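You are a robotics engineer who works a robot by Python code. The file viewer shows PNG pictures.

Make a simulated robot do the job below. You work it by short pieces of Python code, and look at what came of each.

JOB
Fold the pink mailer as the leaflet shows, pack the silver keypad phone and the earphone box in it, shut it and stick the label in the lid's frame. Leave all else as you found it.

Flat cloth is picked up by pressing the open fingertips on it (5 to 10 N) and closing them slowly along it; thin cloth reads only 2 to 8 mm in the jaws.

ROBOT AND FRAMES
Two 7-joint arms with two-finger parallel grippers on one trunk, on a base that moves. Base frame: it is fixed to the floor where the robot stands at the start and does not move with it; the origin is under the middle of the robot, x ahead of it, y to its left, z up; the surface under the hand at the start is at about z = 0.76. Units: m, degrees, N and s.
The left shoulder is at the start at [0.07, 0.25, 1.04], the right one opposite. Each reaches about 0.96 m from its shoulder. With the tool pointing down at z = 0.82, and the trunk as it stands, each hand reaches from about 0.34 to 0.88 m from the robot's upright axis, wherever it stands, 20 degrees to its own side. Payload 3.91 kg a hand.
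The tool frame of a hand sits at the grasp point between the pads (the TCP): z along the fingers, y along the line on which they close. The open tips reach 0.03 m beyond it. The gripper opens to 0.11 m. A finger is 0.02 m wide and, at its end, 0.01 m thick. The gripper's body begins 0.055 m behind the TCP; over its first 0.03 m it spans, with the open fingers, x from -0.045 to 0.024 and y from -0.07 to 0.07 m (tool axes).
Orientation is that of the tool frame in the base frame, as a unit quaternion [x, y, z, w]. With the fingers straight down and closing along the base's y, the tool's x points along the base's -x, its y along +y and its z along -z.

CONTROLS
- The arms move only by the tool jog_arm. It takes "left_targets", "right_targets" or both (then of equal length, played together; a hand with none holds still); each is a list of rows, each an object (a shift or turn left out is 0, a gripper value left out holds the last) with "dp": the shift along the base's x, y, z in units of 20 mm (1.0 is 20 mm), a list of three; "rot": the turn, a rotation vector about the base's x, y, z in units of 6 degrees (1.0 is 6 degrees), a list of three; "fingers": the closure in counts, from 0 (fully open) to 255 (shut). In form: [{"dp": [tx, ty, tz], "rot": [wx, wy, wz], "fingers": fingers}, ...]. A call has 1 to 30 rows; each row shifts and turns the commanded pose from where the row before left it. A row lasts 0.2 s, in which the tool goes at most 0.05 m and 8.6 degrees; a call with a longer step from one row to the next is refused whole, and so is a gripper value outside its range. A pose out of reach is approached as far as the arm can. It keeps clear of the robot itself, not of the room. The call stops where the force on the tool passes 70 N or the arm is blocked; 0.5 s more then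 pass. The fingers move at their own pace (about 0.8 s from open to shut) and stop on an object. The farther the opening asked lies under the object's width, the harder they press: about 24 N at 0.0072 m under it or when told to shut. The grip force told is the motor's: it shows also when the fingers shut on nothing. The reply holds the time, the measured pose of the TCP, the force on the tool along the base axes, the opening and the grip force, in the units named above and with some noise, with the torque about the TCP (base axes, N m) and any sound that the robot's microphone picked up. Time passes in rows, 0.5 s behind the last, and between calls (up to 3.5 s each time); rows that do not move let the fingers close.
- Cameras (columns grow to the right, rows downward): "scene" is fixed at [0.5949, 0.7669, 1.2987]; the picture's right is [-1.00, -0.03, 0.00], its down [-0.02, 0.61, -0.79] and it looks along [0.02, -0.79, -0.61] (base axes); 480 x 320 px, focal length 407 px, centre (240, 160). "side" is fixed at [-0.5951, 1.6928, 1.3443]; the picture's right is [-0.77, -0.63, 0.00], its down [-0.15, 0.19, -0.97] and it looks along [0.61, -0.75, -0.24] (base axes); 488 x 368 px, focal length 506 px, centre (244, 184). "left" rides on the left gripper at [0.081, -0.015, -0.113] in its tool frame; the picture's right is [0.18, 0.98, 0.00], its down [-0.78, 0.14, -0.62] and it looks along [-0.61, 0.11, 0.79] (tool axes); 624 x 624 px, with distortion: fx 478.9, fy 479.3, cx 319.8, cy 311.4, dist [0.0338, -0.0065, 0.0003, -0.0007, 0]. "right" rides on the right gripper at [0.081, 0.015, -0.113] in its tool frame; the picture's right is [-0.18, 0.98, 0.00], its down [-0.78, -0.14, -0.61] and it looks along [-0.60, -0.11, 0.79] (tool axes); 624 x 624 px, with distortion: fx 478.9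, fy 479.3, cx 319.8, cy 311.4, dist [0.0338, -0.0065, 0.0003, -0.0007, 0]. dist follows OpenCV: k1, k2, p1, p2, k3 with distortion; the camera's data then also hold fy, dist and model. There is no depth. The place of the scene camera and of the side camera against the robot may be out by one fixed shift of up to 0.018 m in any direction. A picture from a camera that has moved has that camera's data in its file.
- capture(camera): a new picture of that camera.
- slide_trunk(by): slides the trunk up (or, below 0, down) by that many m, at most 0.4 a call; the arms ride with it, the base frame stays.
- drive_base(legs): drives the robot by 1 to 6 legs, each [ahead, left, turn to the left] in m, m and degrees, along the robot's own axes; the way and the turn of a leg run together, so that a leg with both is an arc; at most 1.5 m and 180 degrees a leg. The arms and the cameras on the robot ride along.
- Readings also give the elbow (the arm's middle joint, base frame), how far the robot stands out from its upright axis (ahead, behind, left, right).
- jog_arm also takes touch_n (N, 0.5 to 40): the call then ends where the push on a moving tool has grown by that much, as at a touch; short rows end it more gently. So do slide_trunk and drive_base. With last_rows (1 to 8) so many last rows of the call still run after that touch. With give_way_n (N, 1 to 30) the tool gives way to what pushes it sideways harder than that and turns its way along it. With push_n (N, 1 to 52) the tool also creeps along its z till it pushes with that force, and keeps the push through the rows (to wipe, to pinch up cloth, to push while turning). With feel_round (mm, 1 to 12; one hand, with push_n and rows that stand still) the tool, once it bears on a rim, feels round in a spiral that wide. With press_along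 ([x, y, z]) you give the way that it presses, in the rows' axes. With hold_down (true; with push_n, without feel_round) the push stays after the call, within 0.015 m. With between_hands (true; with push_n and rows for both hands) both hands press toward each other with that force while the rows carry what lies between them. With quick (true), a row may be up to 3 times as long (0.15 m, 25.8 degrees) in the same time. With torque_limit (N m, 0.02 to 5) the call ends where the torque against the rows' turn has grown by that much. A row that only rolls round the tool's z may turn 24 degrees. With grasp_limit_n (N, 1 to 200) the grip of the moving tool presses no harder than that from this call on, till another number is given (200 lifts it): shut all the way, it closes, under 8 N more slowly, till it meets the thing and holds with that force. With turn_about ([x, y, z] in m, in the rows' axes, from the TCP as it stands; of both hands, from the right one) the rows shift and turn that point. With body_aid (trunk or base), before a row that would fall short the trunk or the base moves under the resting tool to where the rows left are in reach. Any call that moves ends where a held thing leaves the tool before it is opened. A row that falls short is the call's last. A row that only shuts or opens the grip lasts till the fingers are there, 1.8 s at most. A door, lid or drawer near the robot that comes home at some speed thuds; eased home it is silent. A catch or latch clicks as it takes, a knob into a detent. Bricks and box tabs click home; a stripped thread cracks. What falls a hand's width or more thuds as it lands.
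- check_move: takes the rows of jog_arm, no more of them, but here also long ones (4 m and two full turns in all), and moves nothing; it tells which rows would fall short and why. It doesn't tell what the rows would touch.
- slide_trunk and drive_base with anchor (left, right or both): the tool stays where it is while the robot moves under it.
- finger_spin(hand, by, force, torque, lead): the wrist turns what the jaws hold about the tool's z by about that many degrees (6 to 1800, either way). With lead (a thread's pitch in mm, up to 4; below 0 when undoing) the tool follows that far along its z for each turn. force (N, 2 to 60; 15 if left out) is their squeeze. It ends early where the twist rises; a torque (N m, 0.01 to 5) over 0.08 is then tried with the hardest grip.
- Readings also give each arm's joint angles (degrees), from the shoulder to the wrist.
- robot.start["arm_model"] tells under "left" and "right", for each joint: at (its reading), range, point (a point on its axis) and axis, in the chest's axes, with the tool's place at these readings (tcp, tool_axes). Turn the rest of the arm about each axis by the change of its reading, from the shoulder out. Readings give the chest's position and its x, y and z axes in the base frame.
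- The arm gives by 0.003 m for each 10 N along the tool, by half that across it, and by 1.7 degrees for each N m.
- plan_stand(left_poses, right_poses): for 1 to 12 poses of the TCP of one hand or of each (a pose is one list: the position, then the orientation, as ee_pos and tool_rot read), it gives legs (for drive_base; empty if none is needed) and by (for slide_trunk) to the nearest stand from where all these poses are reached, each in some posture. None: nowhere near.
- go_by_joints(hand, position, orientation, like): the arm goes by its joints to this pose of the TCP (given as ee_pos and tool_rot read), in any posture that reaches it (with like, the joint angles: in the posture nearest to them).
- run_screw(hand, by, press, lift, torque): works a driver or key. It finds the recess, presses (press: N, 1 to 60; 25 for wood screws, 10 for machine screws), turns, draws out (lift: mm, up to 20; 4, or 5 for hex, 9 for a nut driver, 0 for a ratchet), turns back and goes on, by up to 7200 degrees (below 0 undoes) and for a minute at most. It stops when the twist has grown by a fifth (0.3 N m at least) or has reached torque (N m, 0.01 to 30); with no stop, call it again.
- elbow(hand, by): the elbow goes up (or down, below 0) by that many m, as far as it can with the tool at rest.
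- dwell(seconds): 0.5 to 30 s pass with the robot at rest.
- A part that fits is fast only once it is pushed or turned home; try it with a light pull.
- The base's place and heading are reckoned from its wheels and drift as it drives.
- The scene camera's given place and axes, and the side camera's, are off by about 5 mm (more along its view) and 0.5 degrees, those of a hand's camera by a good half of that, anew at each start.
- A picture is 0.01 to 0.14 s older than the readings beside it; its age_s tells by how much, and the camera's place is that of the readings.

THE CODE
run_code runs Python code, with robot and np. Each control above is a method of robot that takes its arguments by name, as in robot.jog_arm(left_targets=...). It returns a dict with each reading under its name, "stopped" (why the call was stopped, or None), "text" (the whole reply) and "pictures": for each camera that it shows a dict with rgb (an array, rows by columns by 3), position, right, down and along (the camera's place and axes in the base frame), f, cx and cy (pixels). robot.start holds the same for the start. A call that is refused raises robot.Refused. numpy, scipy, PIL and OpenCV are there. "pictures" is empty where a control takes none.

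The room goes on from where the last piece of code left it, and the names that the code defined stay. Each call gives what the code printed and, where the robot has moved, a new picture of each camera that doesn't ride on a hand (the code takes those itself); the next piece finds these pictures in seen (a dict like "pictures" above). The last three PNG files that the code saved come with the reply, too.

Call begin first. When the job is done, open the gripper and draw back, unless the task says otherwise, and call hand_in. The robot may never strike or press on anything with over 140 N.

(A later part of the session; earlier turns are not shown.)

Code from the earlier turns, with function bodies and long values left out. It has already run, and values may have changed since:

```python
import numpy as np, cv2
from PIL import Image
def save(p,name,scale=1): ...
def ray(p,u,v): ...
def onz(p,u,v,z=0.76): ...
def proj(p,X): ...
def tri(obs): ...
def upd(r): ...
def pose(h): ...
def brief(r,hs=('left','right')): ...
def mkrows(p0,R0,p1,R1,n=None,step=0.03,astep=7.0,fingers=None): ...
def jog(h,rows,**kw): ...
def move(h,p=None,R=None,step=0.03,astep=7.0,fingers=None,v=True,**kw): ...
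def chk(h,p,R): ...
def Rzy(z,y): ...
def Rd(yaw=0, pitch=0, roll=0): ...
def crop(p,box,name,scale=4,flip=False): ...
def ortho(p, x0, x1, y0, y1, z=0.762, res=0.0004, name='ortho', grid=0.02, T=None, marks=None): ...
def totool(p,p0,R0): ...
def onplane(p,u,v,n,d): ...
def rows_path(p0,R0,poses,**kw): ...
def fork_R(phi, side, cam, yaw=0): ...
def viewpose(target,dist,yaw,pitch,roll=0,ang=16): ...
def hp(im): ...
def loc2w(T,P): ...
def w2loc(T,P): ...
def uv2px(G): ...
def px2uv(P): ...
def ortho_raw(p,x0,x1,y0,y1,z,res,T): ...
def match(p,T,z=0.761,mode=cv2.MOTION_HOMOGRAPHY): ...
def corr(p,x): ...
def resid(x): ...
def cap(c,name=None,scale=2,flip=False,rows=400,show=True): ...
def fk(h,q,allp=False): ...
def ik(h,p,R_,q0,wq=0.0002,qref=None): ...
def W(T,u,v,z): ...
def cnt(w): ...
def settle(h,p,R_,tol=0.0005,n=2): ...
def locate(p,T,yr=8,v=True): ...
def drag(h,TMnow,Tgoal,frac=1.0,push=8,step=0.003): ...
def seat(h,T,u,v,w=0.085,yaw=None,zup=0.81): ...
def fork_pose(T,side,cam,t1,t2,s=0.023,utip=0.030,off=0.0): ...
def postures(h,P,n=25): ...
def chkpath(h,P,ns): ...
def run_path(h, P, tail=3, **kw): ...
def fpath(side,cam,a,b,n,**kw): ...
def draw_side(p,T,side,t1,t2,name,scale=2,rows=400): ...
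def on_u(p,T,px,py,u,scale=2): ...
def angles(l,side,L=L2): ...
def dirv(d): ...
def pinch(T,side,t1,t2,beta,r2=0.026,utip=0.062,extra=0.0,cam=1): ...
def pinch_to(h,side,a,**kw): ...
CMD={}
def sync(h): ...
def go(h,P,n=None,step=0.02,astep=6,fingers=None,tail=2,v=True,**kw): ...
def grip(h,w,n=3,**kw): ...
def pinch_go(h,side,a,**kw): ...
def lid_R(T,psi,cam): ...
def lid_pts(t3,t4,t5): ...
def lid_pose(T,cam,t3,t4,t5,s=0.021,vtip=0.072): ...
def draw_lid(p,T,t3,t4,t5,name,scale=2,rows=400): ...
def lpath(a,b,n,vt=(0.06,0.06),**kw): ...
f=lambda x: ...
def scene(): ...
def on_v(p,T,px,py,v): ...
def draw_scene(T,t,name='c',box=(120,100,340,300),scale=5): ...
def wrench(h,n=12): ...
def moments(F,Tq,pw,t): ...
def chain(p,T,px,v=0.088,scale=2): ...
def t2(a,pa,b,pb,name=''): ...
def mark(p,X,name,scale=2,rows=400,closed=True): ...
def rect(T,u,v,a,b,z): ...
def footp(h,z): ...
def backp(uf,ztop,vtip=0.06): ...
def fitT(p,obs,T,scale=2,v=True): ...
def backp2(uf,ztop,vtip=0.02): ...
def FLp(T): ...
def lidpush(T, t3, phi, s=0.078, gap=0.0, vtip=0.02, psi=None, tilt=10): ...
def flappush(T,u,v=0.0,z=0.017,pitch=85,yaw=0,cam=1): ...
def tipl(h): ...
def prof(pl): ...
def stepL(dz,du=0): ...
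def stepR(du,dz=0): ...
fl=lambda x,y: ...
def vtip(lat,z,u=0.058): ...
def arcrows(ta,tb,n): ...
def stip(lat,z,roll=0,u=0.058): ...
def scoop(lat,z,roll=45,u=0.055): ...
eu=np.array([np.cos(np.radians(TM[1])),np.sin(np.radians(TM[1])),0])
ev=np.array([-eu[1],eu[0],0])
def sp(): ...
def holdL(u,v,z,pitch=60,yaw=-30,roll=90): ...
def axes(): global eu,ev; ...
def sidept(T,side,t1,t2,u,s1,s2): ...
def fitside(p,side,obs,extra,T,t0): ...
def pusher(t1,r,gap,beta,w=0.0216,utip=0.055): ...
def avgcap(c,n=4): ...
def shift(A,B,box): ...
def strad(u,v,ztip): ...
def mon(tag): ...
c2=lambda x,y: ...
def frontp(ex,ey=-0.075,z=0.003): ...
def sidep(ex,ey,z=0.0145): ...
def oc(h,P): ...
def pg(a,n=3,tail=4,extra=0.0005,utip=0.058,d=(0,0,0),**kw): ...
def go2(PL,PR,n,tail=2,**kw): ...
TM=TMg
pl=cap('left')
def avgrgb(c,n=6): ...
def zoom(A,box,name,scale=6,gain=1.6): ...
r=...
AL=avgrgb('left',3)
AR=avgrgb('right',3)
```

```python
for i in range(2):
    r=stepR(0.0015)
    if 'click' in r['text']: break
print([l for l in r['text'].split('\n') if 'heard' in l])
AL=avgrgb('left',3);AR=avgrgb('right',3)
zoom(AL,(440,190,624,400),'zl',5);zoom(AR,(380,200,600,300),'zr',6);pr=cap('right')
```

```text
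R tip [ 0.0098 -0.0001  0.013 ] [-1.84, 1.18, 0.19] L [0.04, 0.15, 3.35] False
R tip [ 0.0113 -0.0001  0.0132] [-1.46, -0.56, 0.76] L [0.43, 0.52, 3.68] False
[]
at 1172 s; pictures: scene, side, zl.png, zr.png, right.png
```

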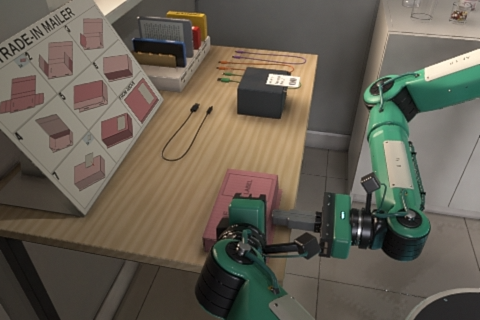

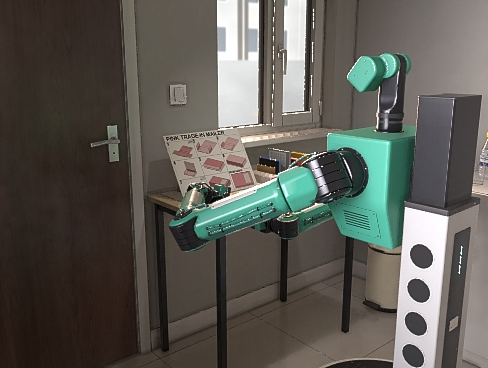

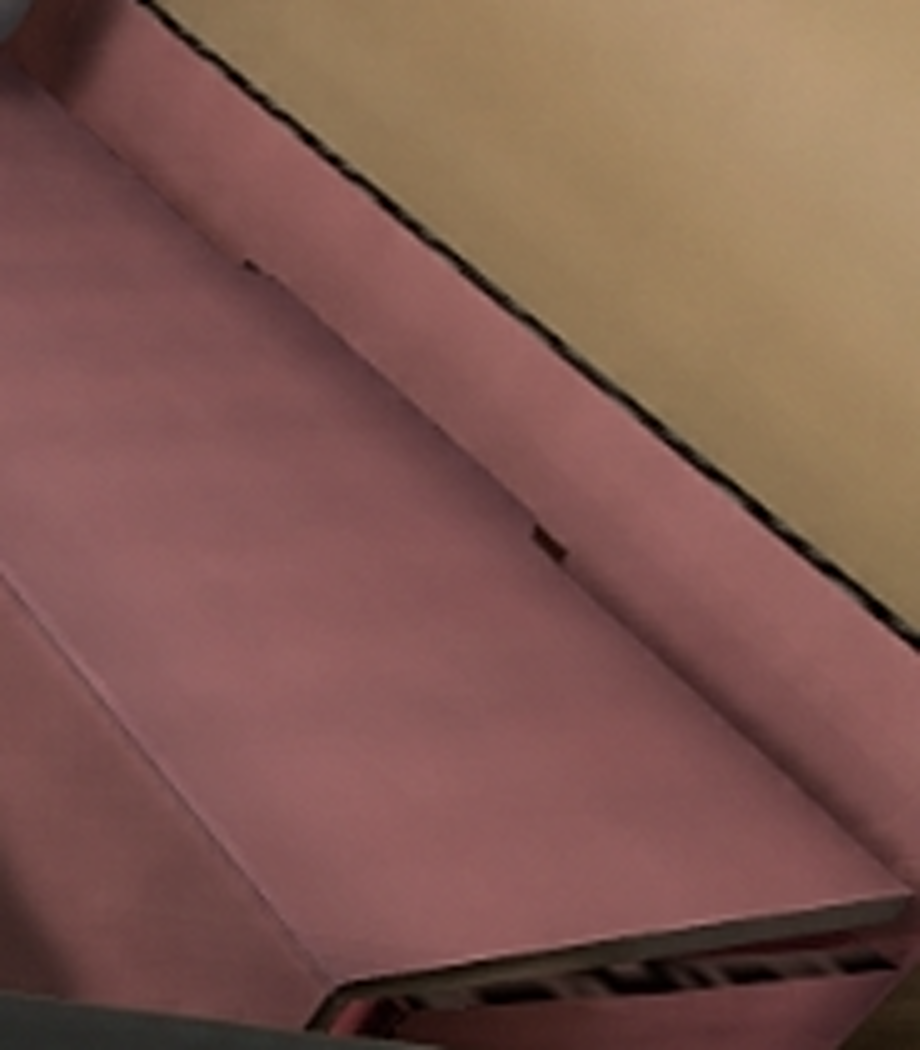

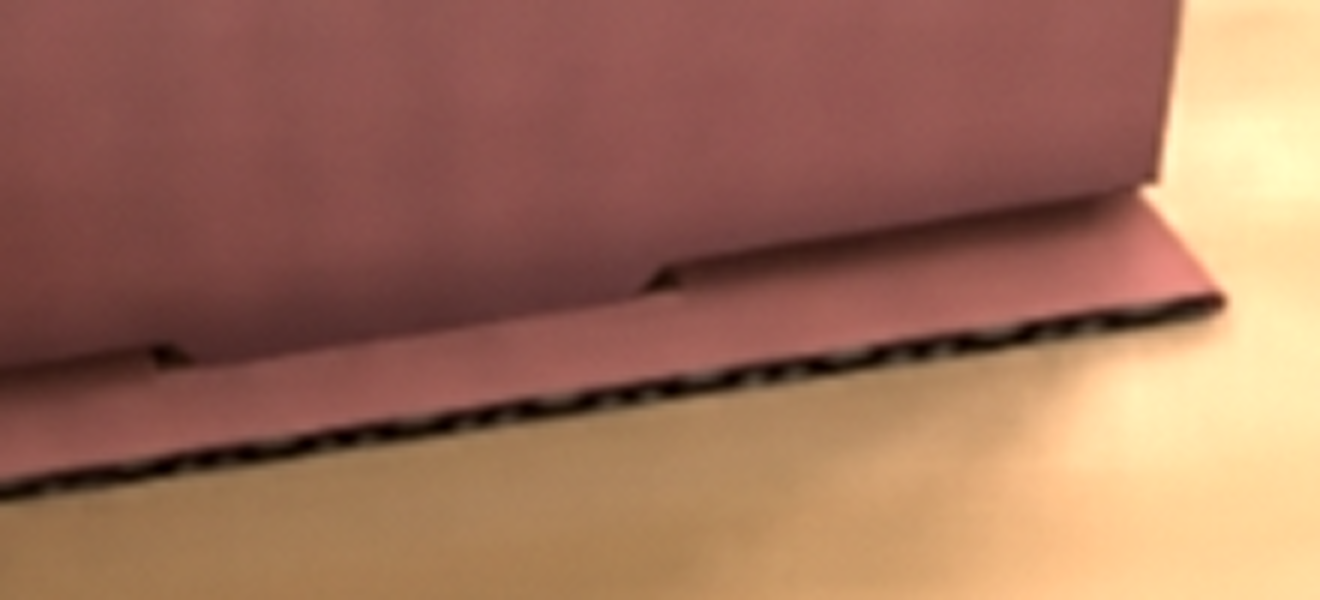

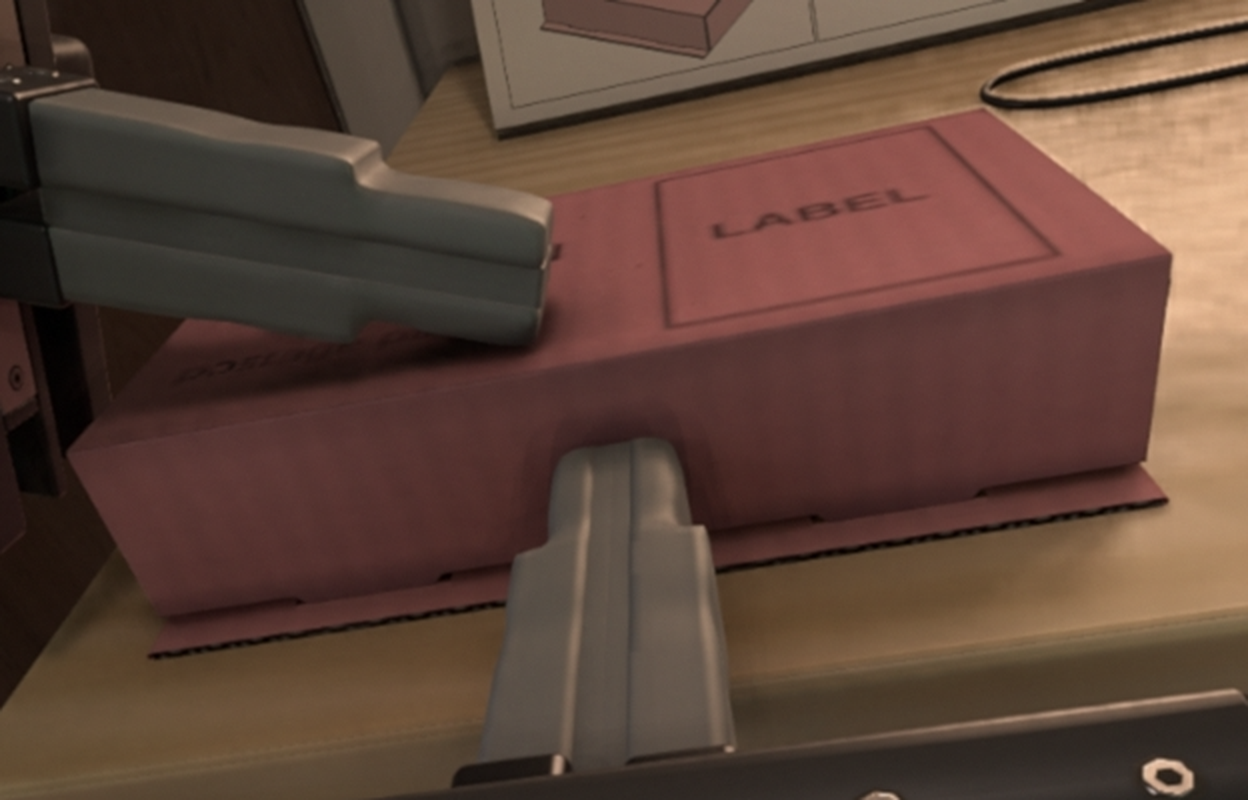

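```python
r=stepR(0.0012)
print([l for l in r['text'].split('\n') if 'heard' in l])
AL=avgrgb('left',3);AR=avgrgb('right',3)
zoom(AL,(440,190,624,400),'zl',5);zoom(AR,(380,200,600,300),'zr',6);pl=cap('left')
```

```text
R tip [ 0.012  -0.0001  0.013 ] [-1.7, 0.6, -0.67] L [0.35, -0.47, 3.3] False
[]
at 1173 s; pictures: scene, side, zl.png, zr.png, left.png
```

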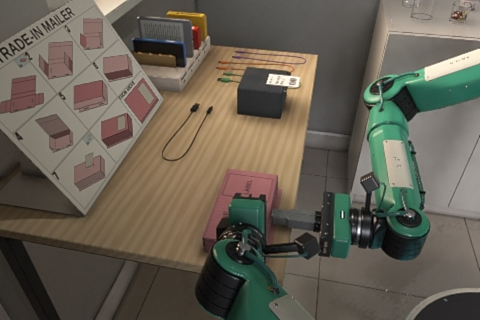

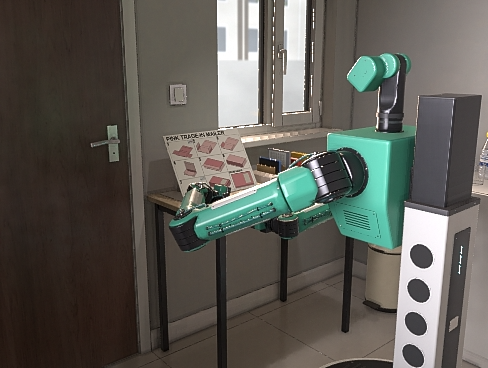

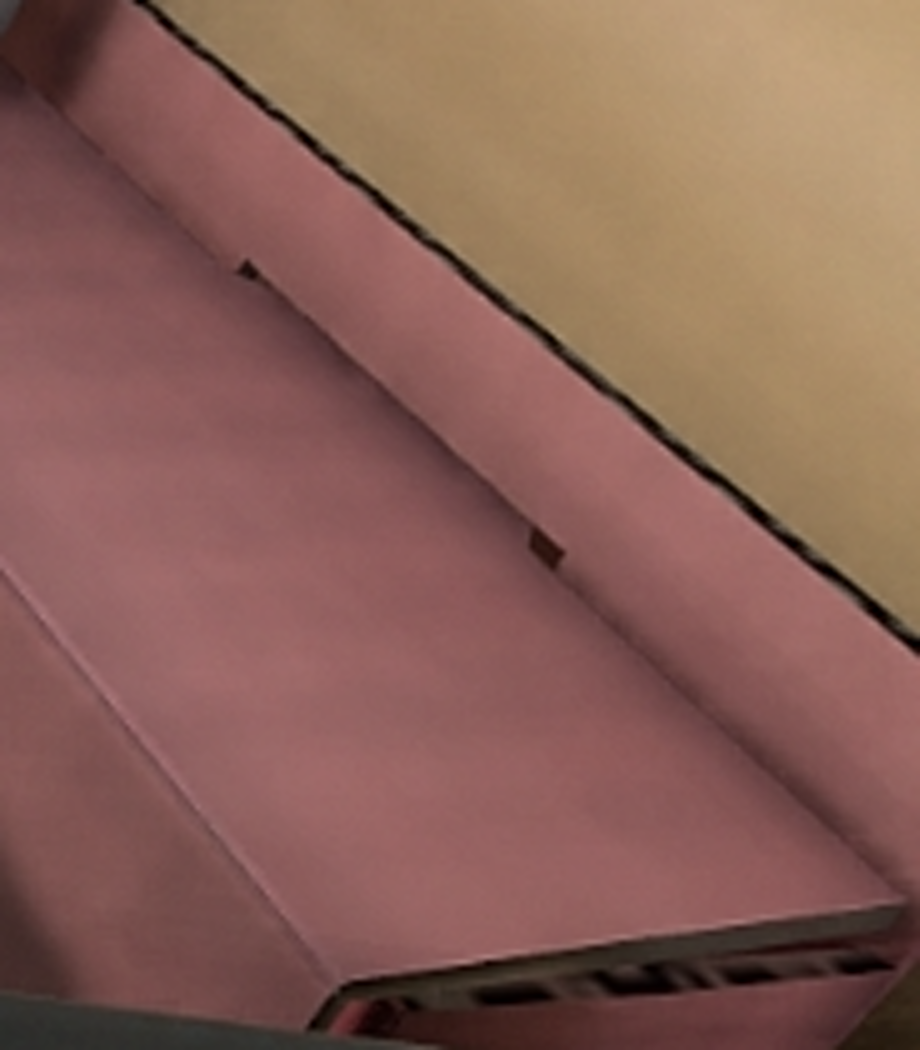

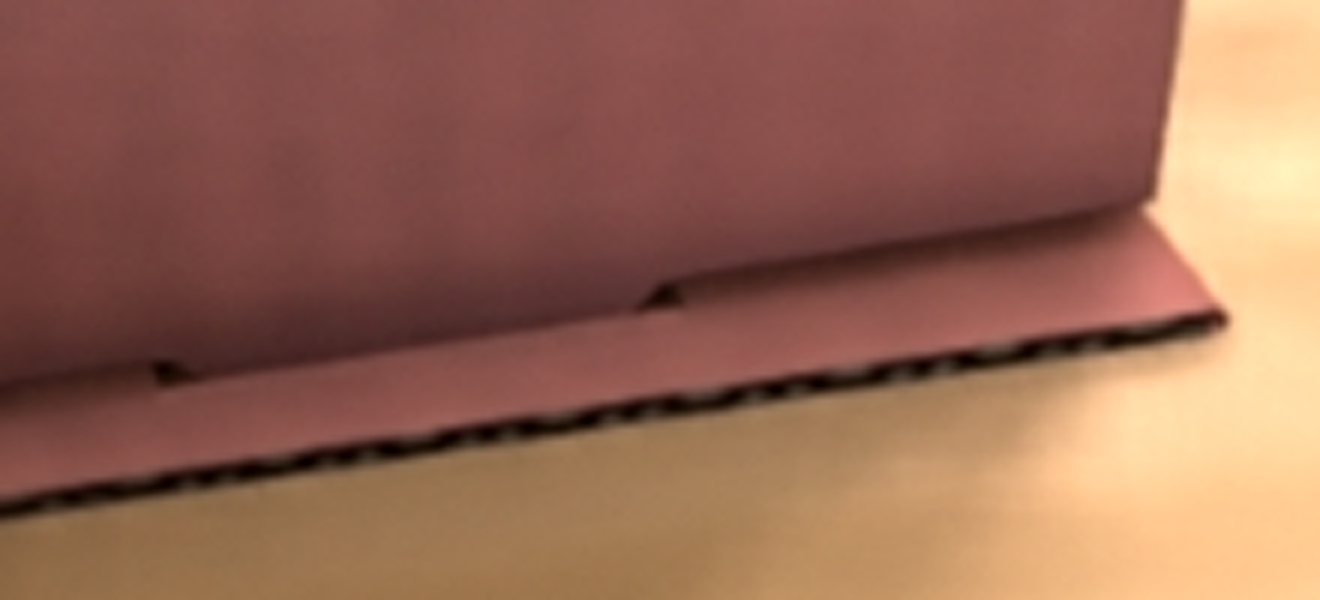

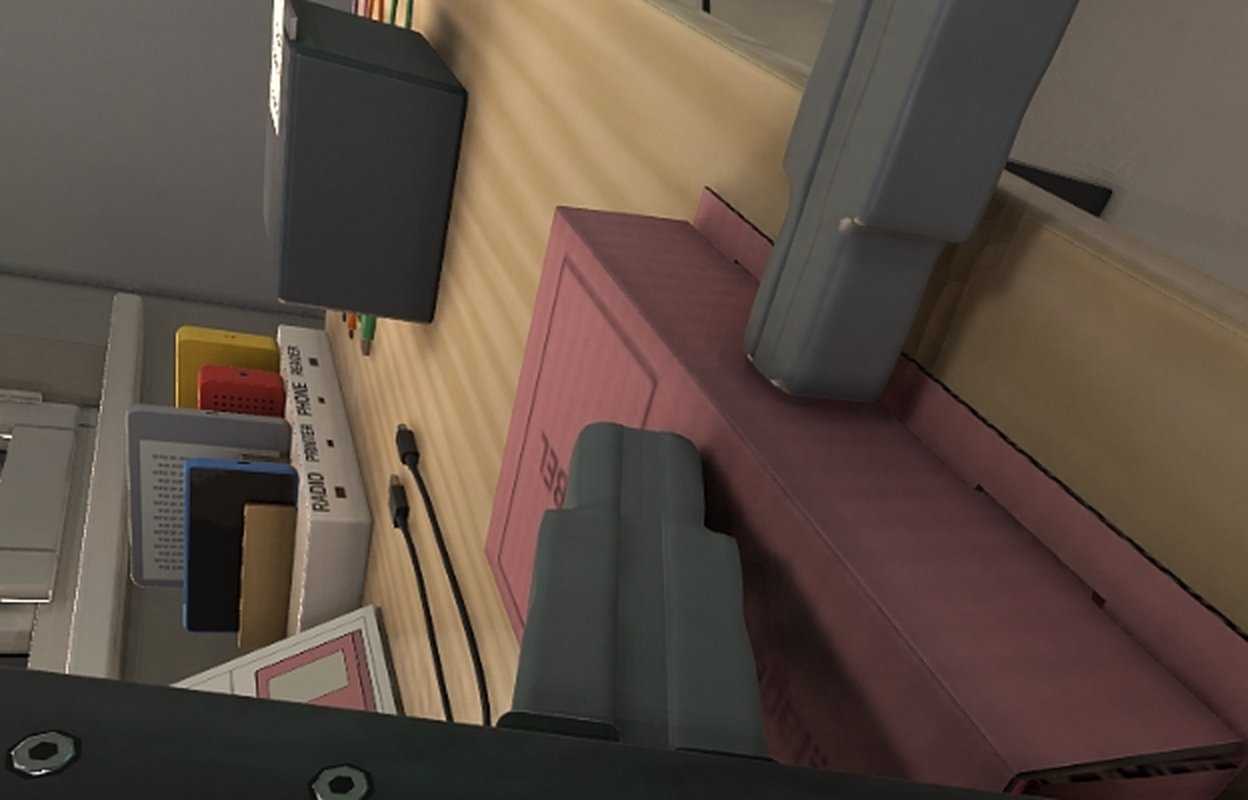

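```python
r=stepR(0.0012)
print([l for l in r['text'].split('\n') if 'heard' in l])
AL=avgrgb('left',3);AR=avgrgb('right',3)
zoom(AL,(440,190,624,400),'zl',5);zoom(AR,(380,200,600,300),'zr',6);pr=cap('right')
```

```text
R tip [ 0.014  -0.0007  0.0152] [-2.04, 1.77, -1.47] L [1.5, -0.93, 2.66] False
[]
at 1175 s; pictures: scene, side, zl.png, zr.png, right.png
```

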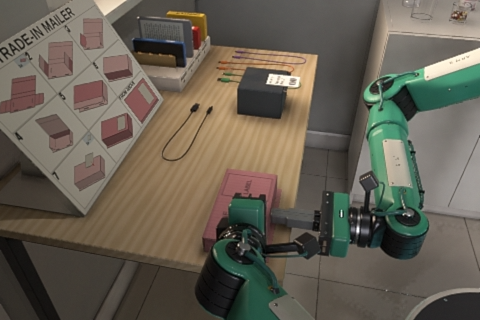

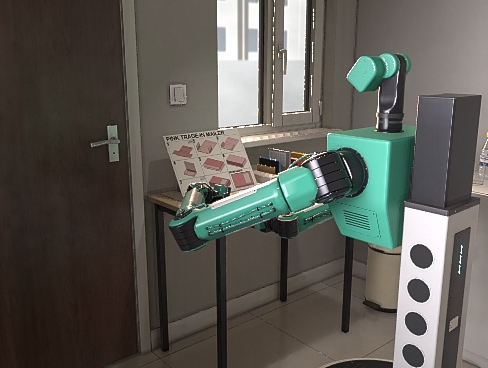

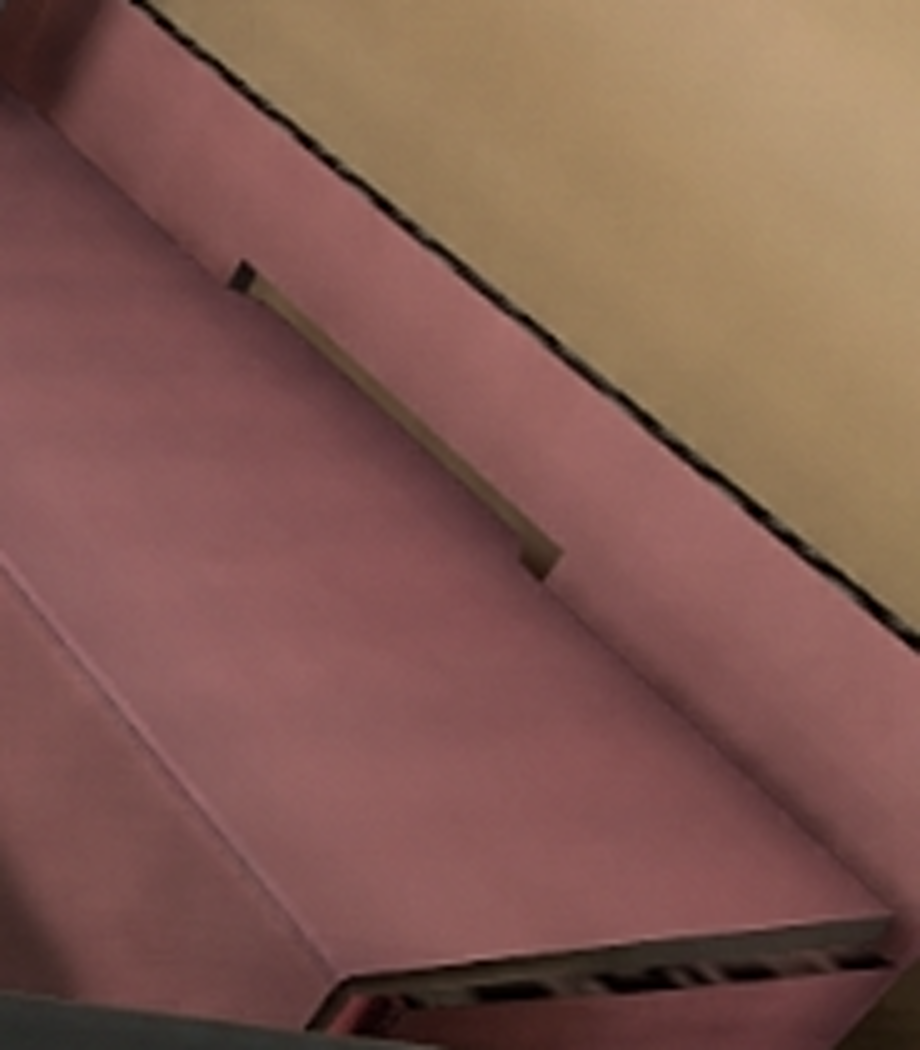

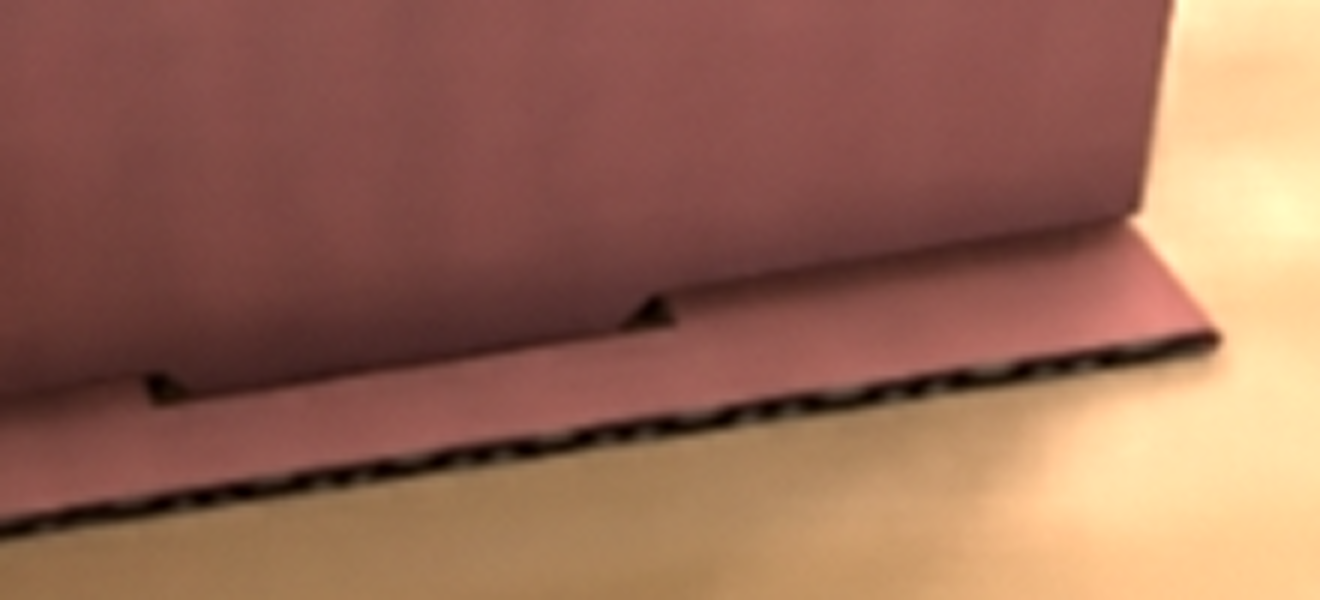

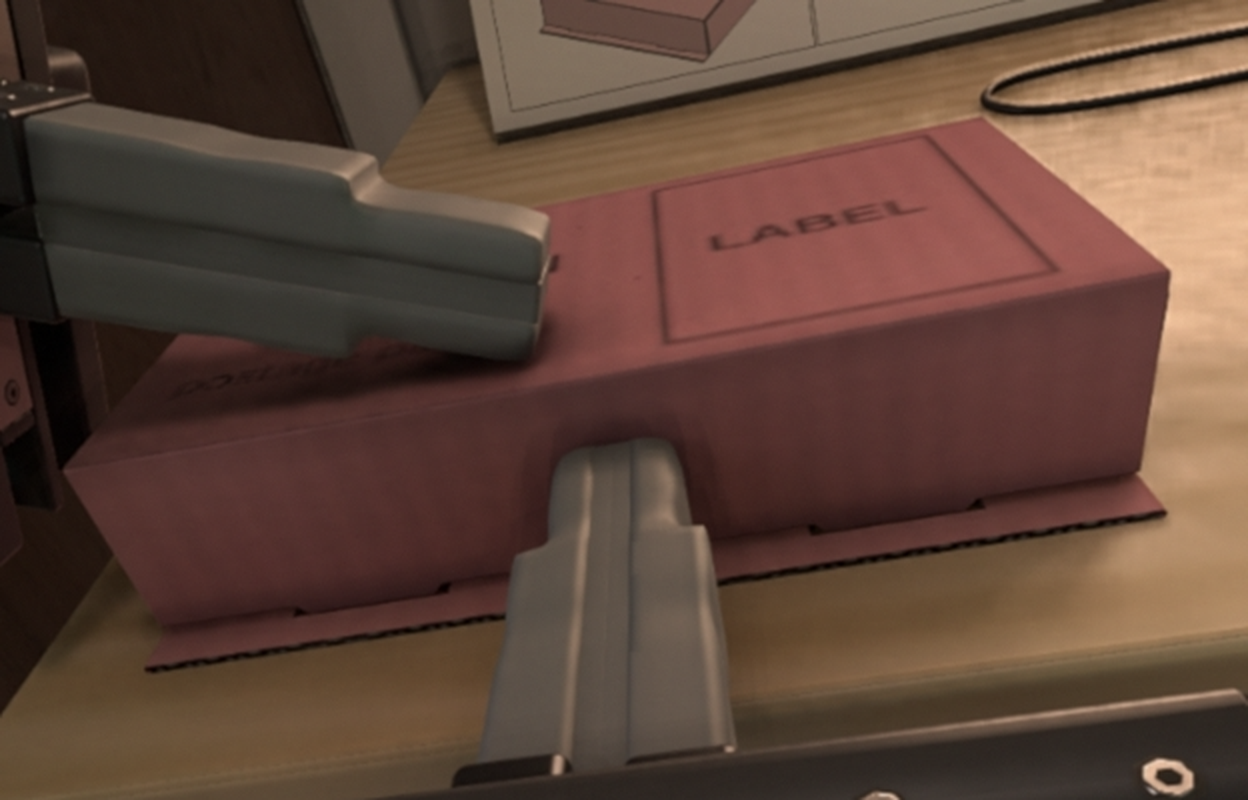

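```python
r=go2((CMD['left'][0]+[0,0,-0.001],None),(CMD['right'][0]+[0,0,-0.0015]-0.0005*eu,None),2,tail=4)
AL=avgrgb('left',3);AR=avgrgb('right',3)
zoom(AL,(440,190,624,400),'zl',5);zoom(AR,(380,200,600,300),'zr',6);pr=cap('right')
```

```text
1175.8 L [0.0321 0.0065 0.0436] [2.34, -1.76, 3.76] R [ 0.014  -0.0007  0.015 ] [-2.83, 1.64, 1.03] ['heard: click, click']
at 1176 s; pictures: scene, side, zl.png, zr.png, right.png
```

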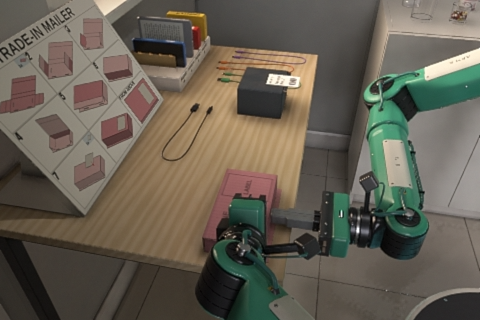

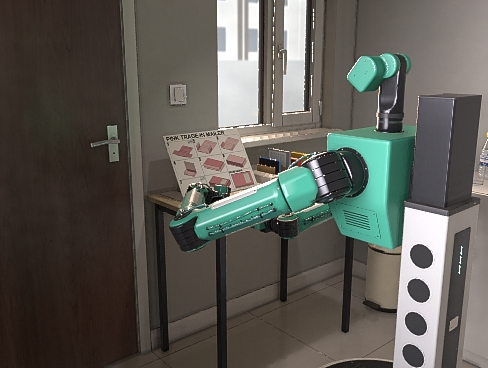

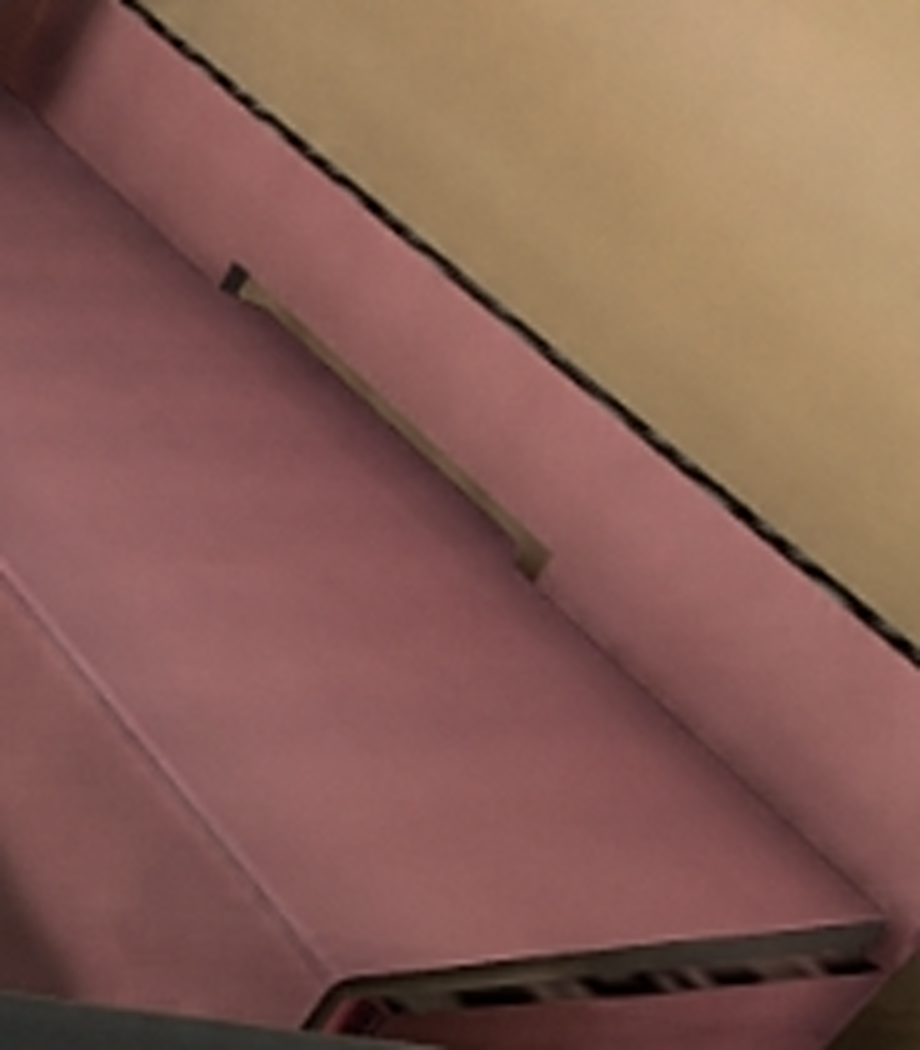

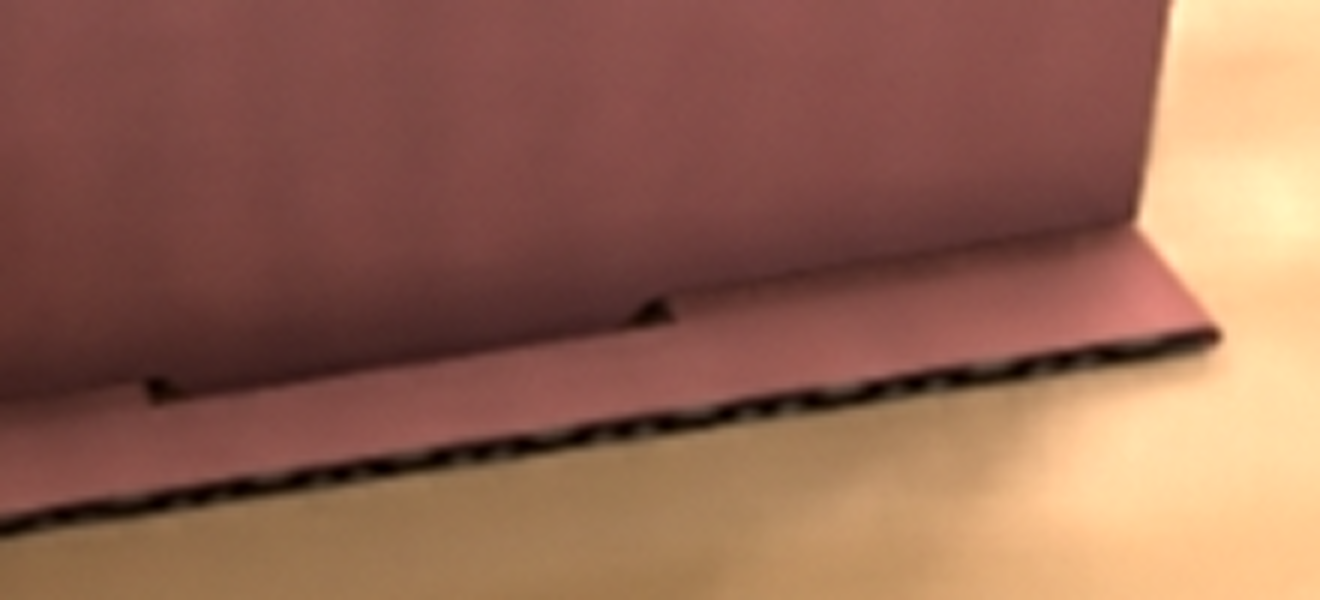

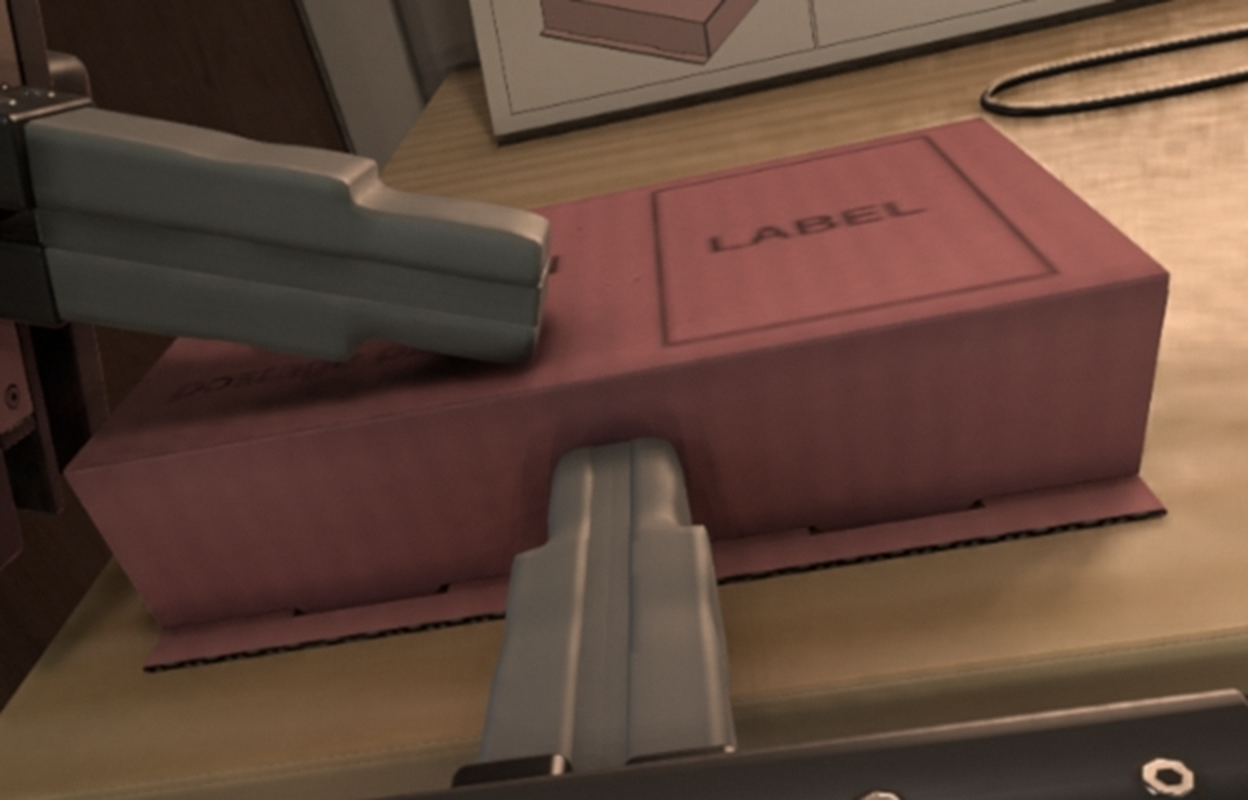

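```python
R0_=avgcap('right')
r=go('right',(CMD['right'][0]-0.008*eu,None),n=8,tail=4,v=False);print(r['t'],r['left_mean force'],r['right_mean force'],tipl('left'),tipl('right'))
R1_=avgcap('right');AR1=avgrgb('right',3)
r=stepL(-0.001)
R2_=avgcap('right')
print('lid ridge',shift(R1_,R2_,(480,105,580,150)),'lip',shift(R1_,R2_,(500,240,575,262)))
AL=avgrgb('left',3);AR=avgrgb('right',3)
zoom(AL,(440,190,624,400),'zl',5);zoom(AR,(380,200,600,300),'zr',6);pr=cap('right')
```

```text
1178.5 [1.42, -1.09, 4.01] [-0.29, -0.17, -0.11] [0.032  0.0066 0.0434] [ 0.0049 -0.0013  0.0133]
L tip [0.0321 0.0065 0.0445] [1.47, -1.67, 5.91] R [0.1, 0.09, 0.15] False
lid ridge [ 0.59 -0.09] lip [ 0.69 -0.36]
at 1180 s; pictures: scene, side, zl.png, zr.png, right.png
```

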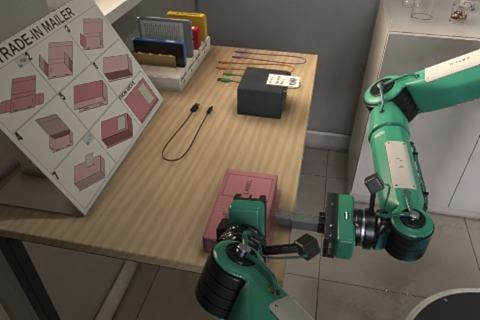

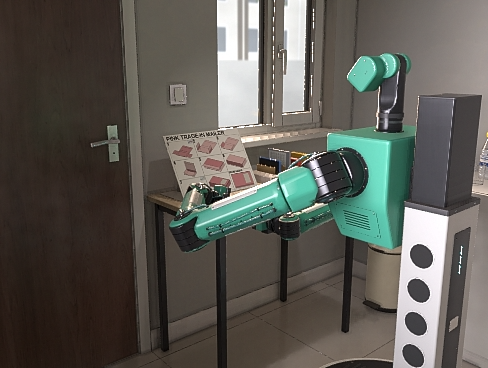

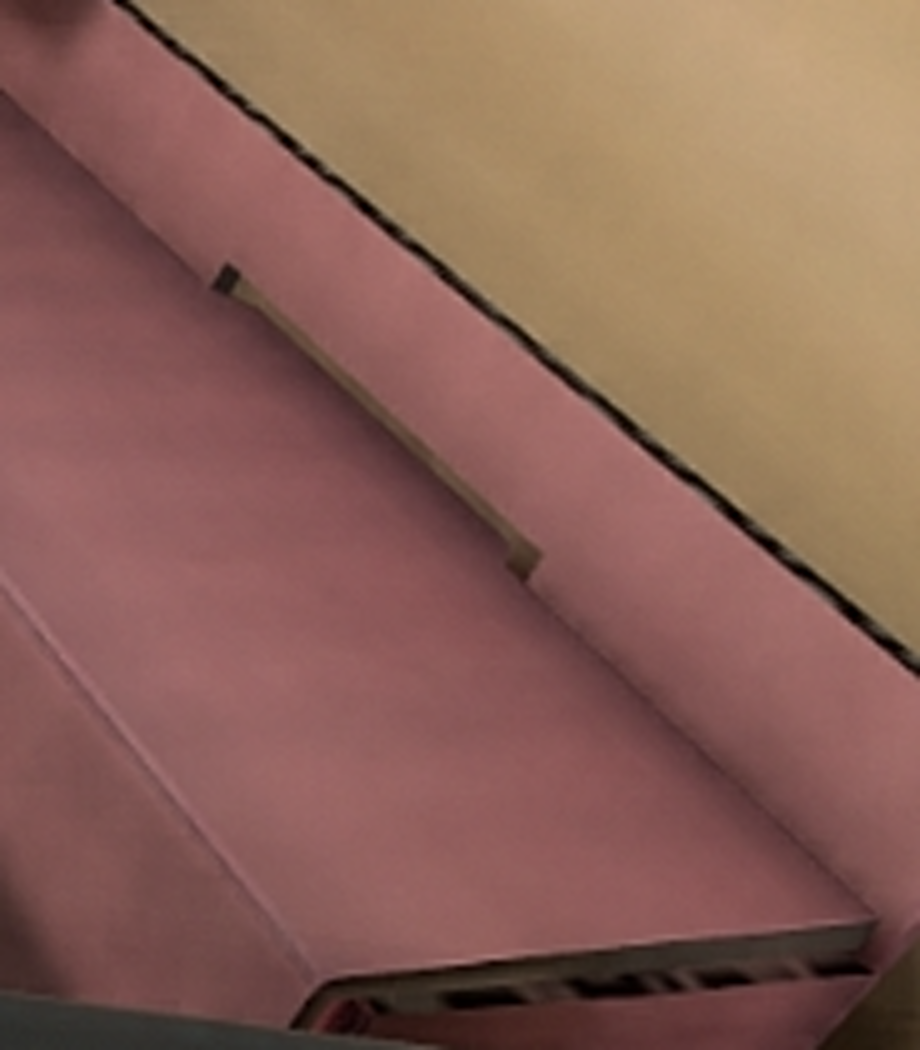

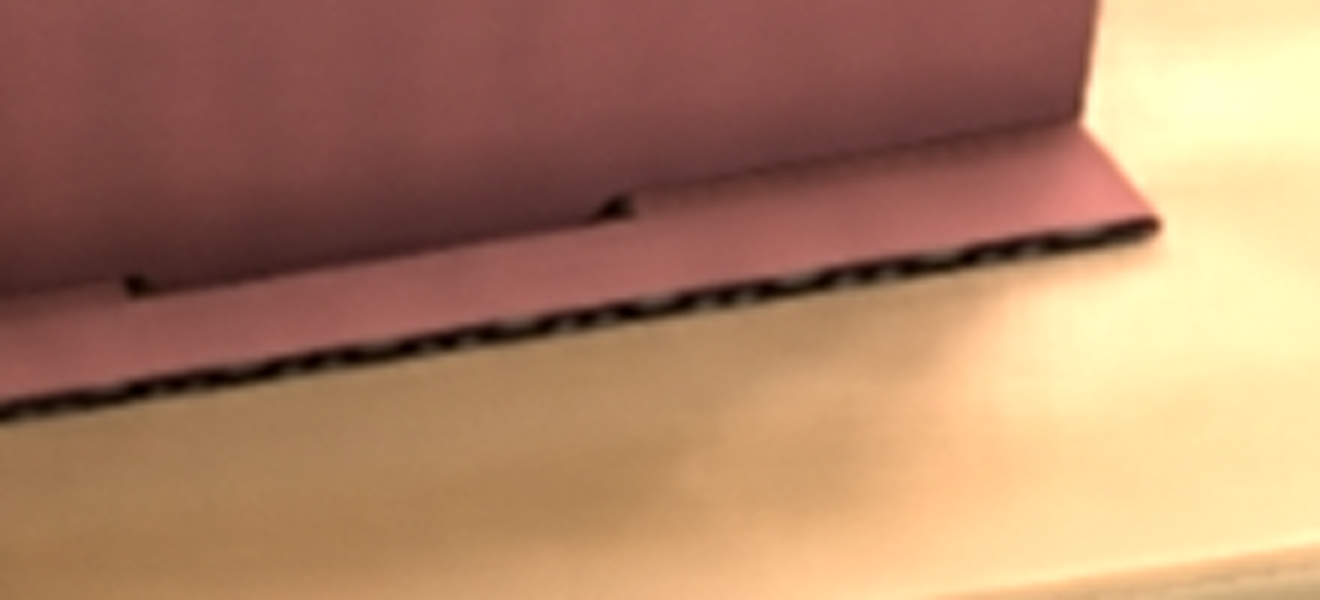

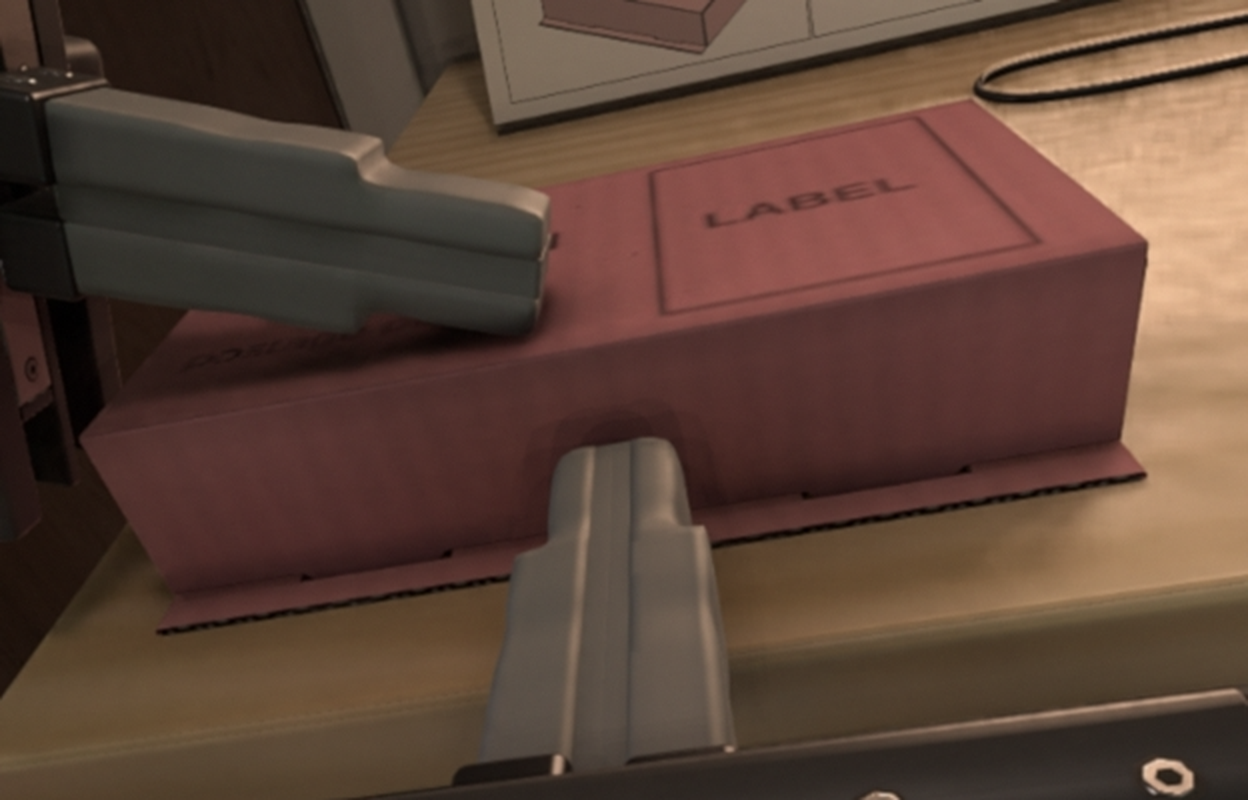

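```python
r=go('left',(CMD['left'][0]+[0,0,0.008]+0.001*eu,None),n=16,tail=2,v=False);print(r['t'],r['left_mean force'],tipl('left'))
R3_=avgcap('right')
print('lid ridge',shift(R2_,R3_,(480,105,580,150)),'lip',shift(R2_,R3_,(500,225,575,252)))
r=go('left',(CMD['left'][0]+[0,0,0.02]+0.10*ev,None),n=6,tail=2,v=False)
pr=cap('right');pl=cap('left');crop(scene(),(170,130,340,300),'c',scale=5)
```

```text
1183.5 [-0.7, 0.02, -0.15] [0.0321 0.0076 0.0505]
lid ridge [-0.95 -0.42] lip [-0.82 -0.43]
at 1185 s; pictures: scene, side, right.png, left.png, c.png
```

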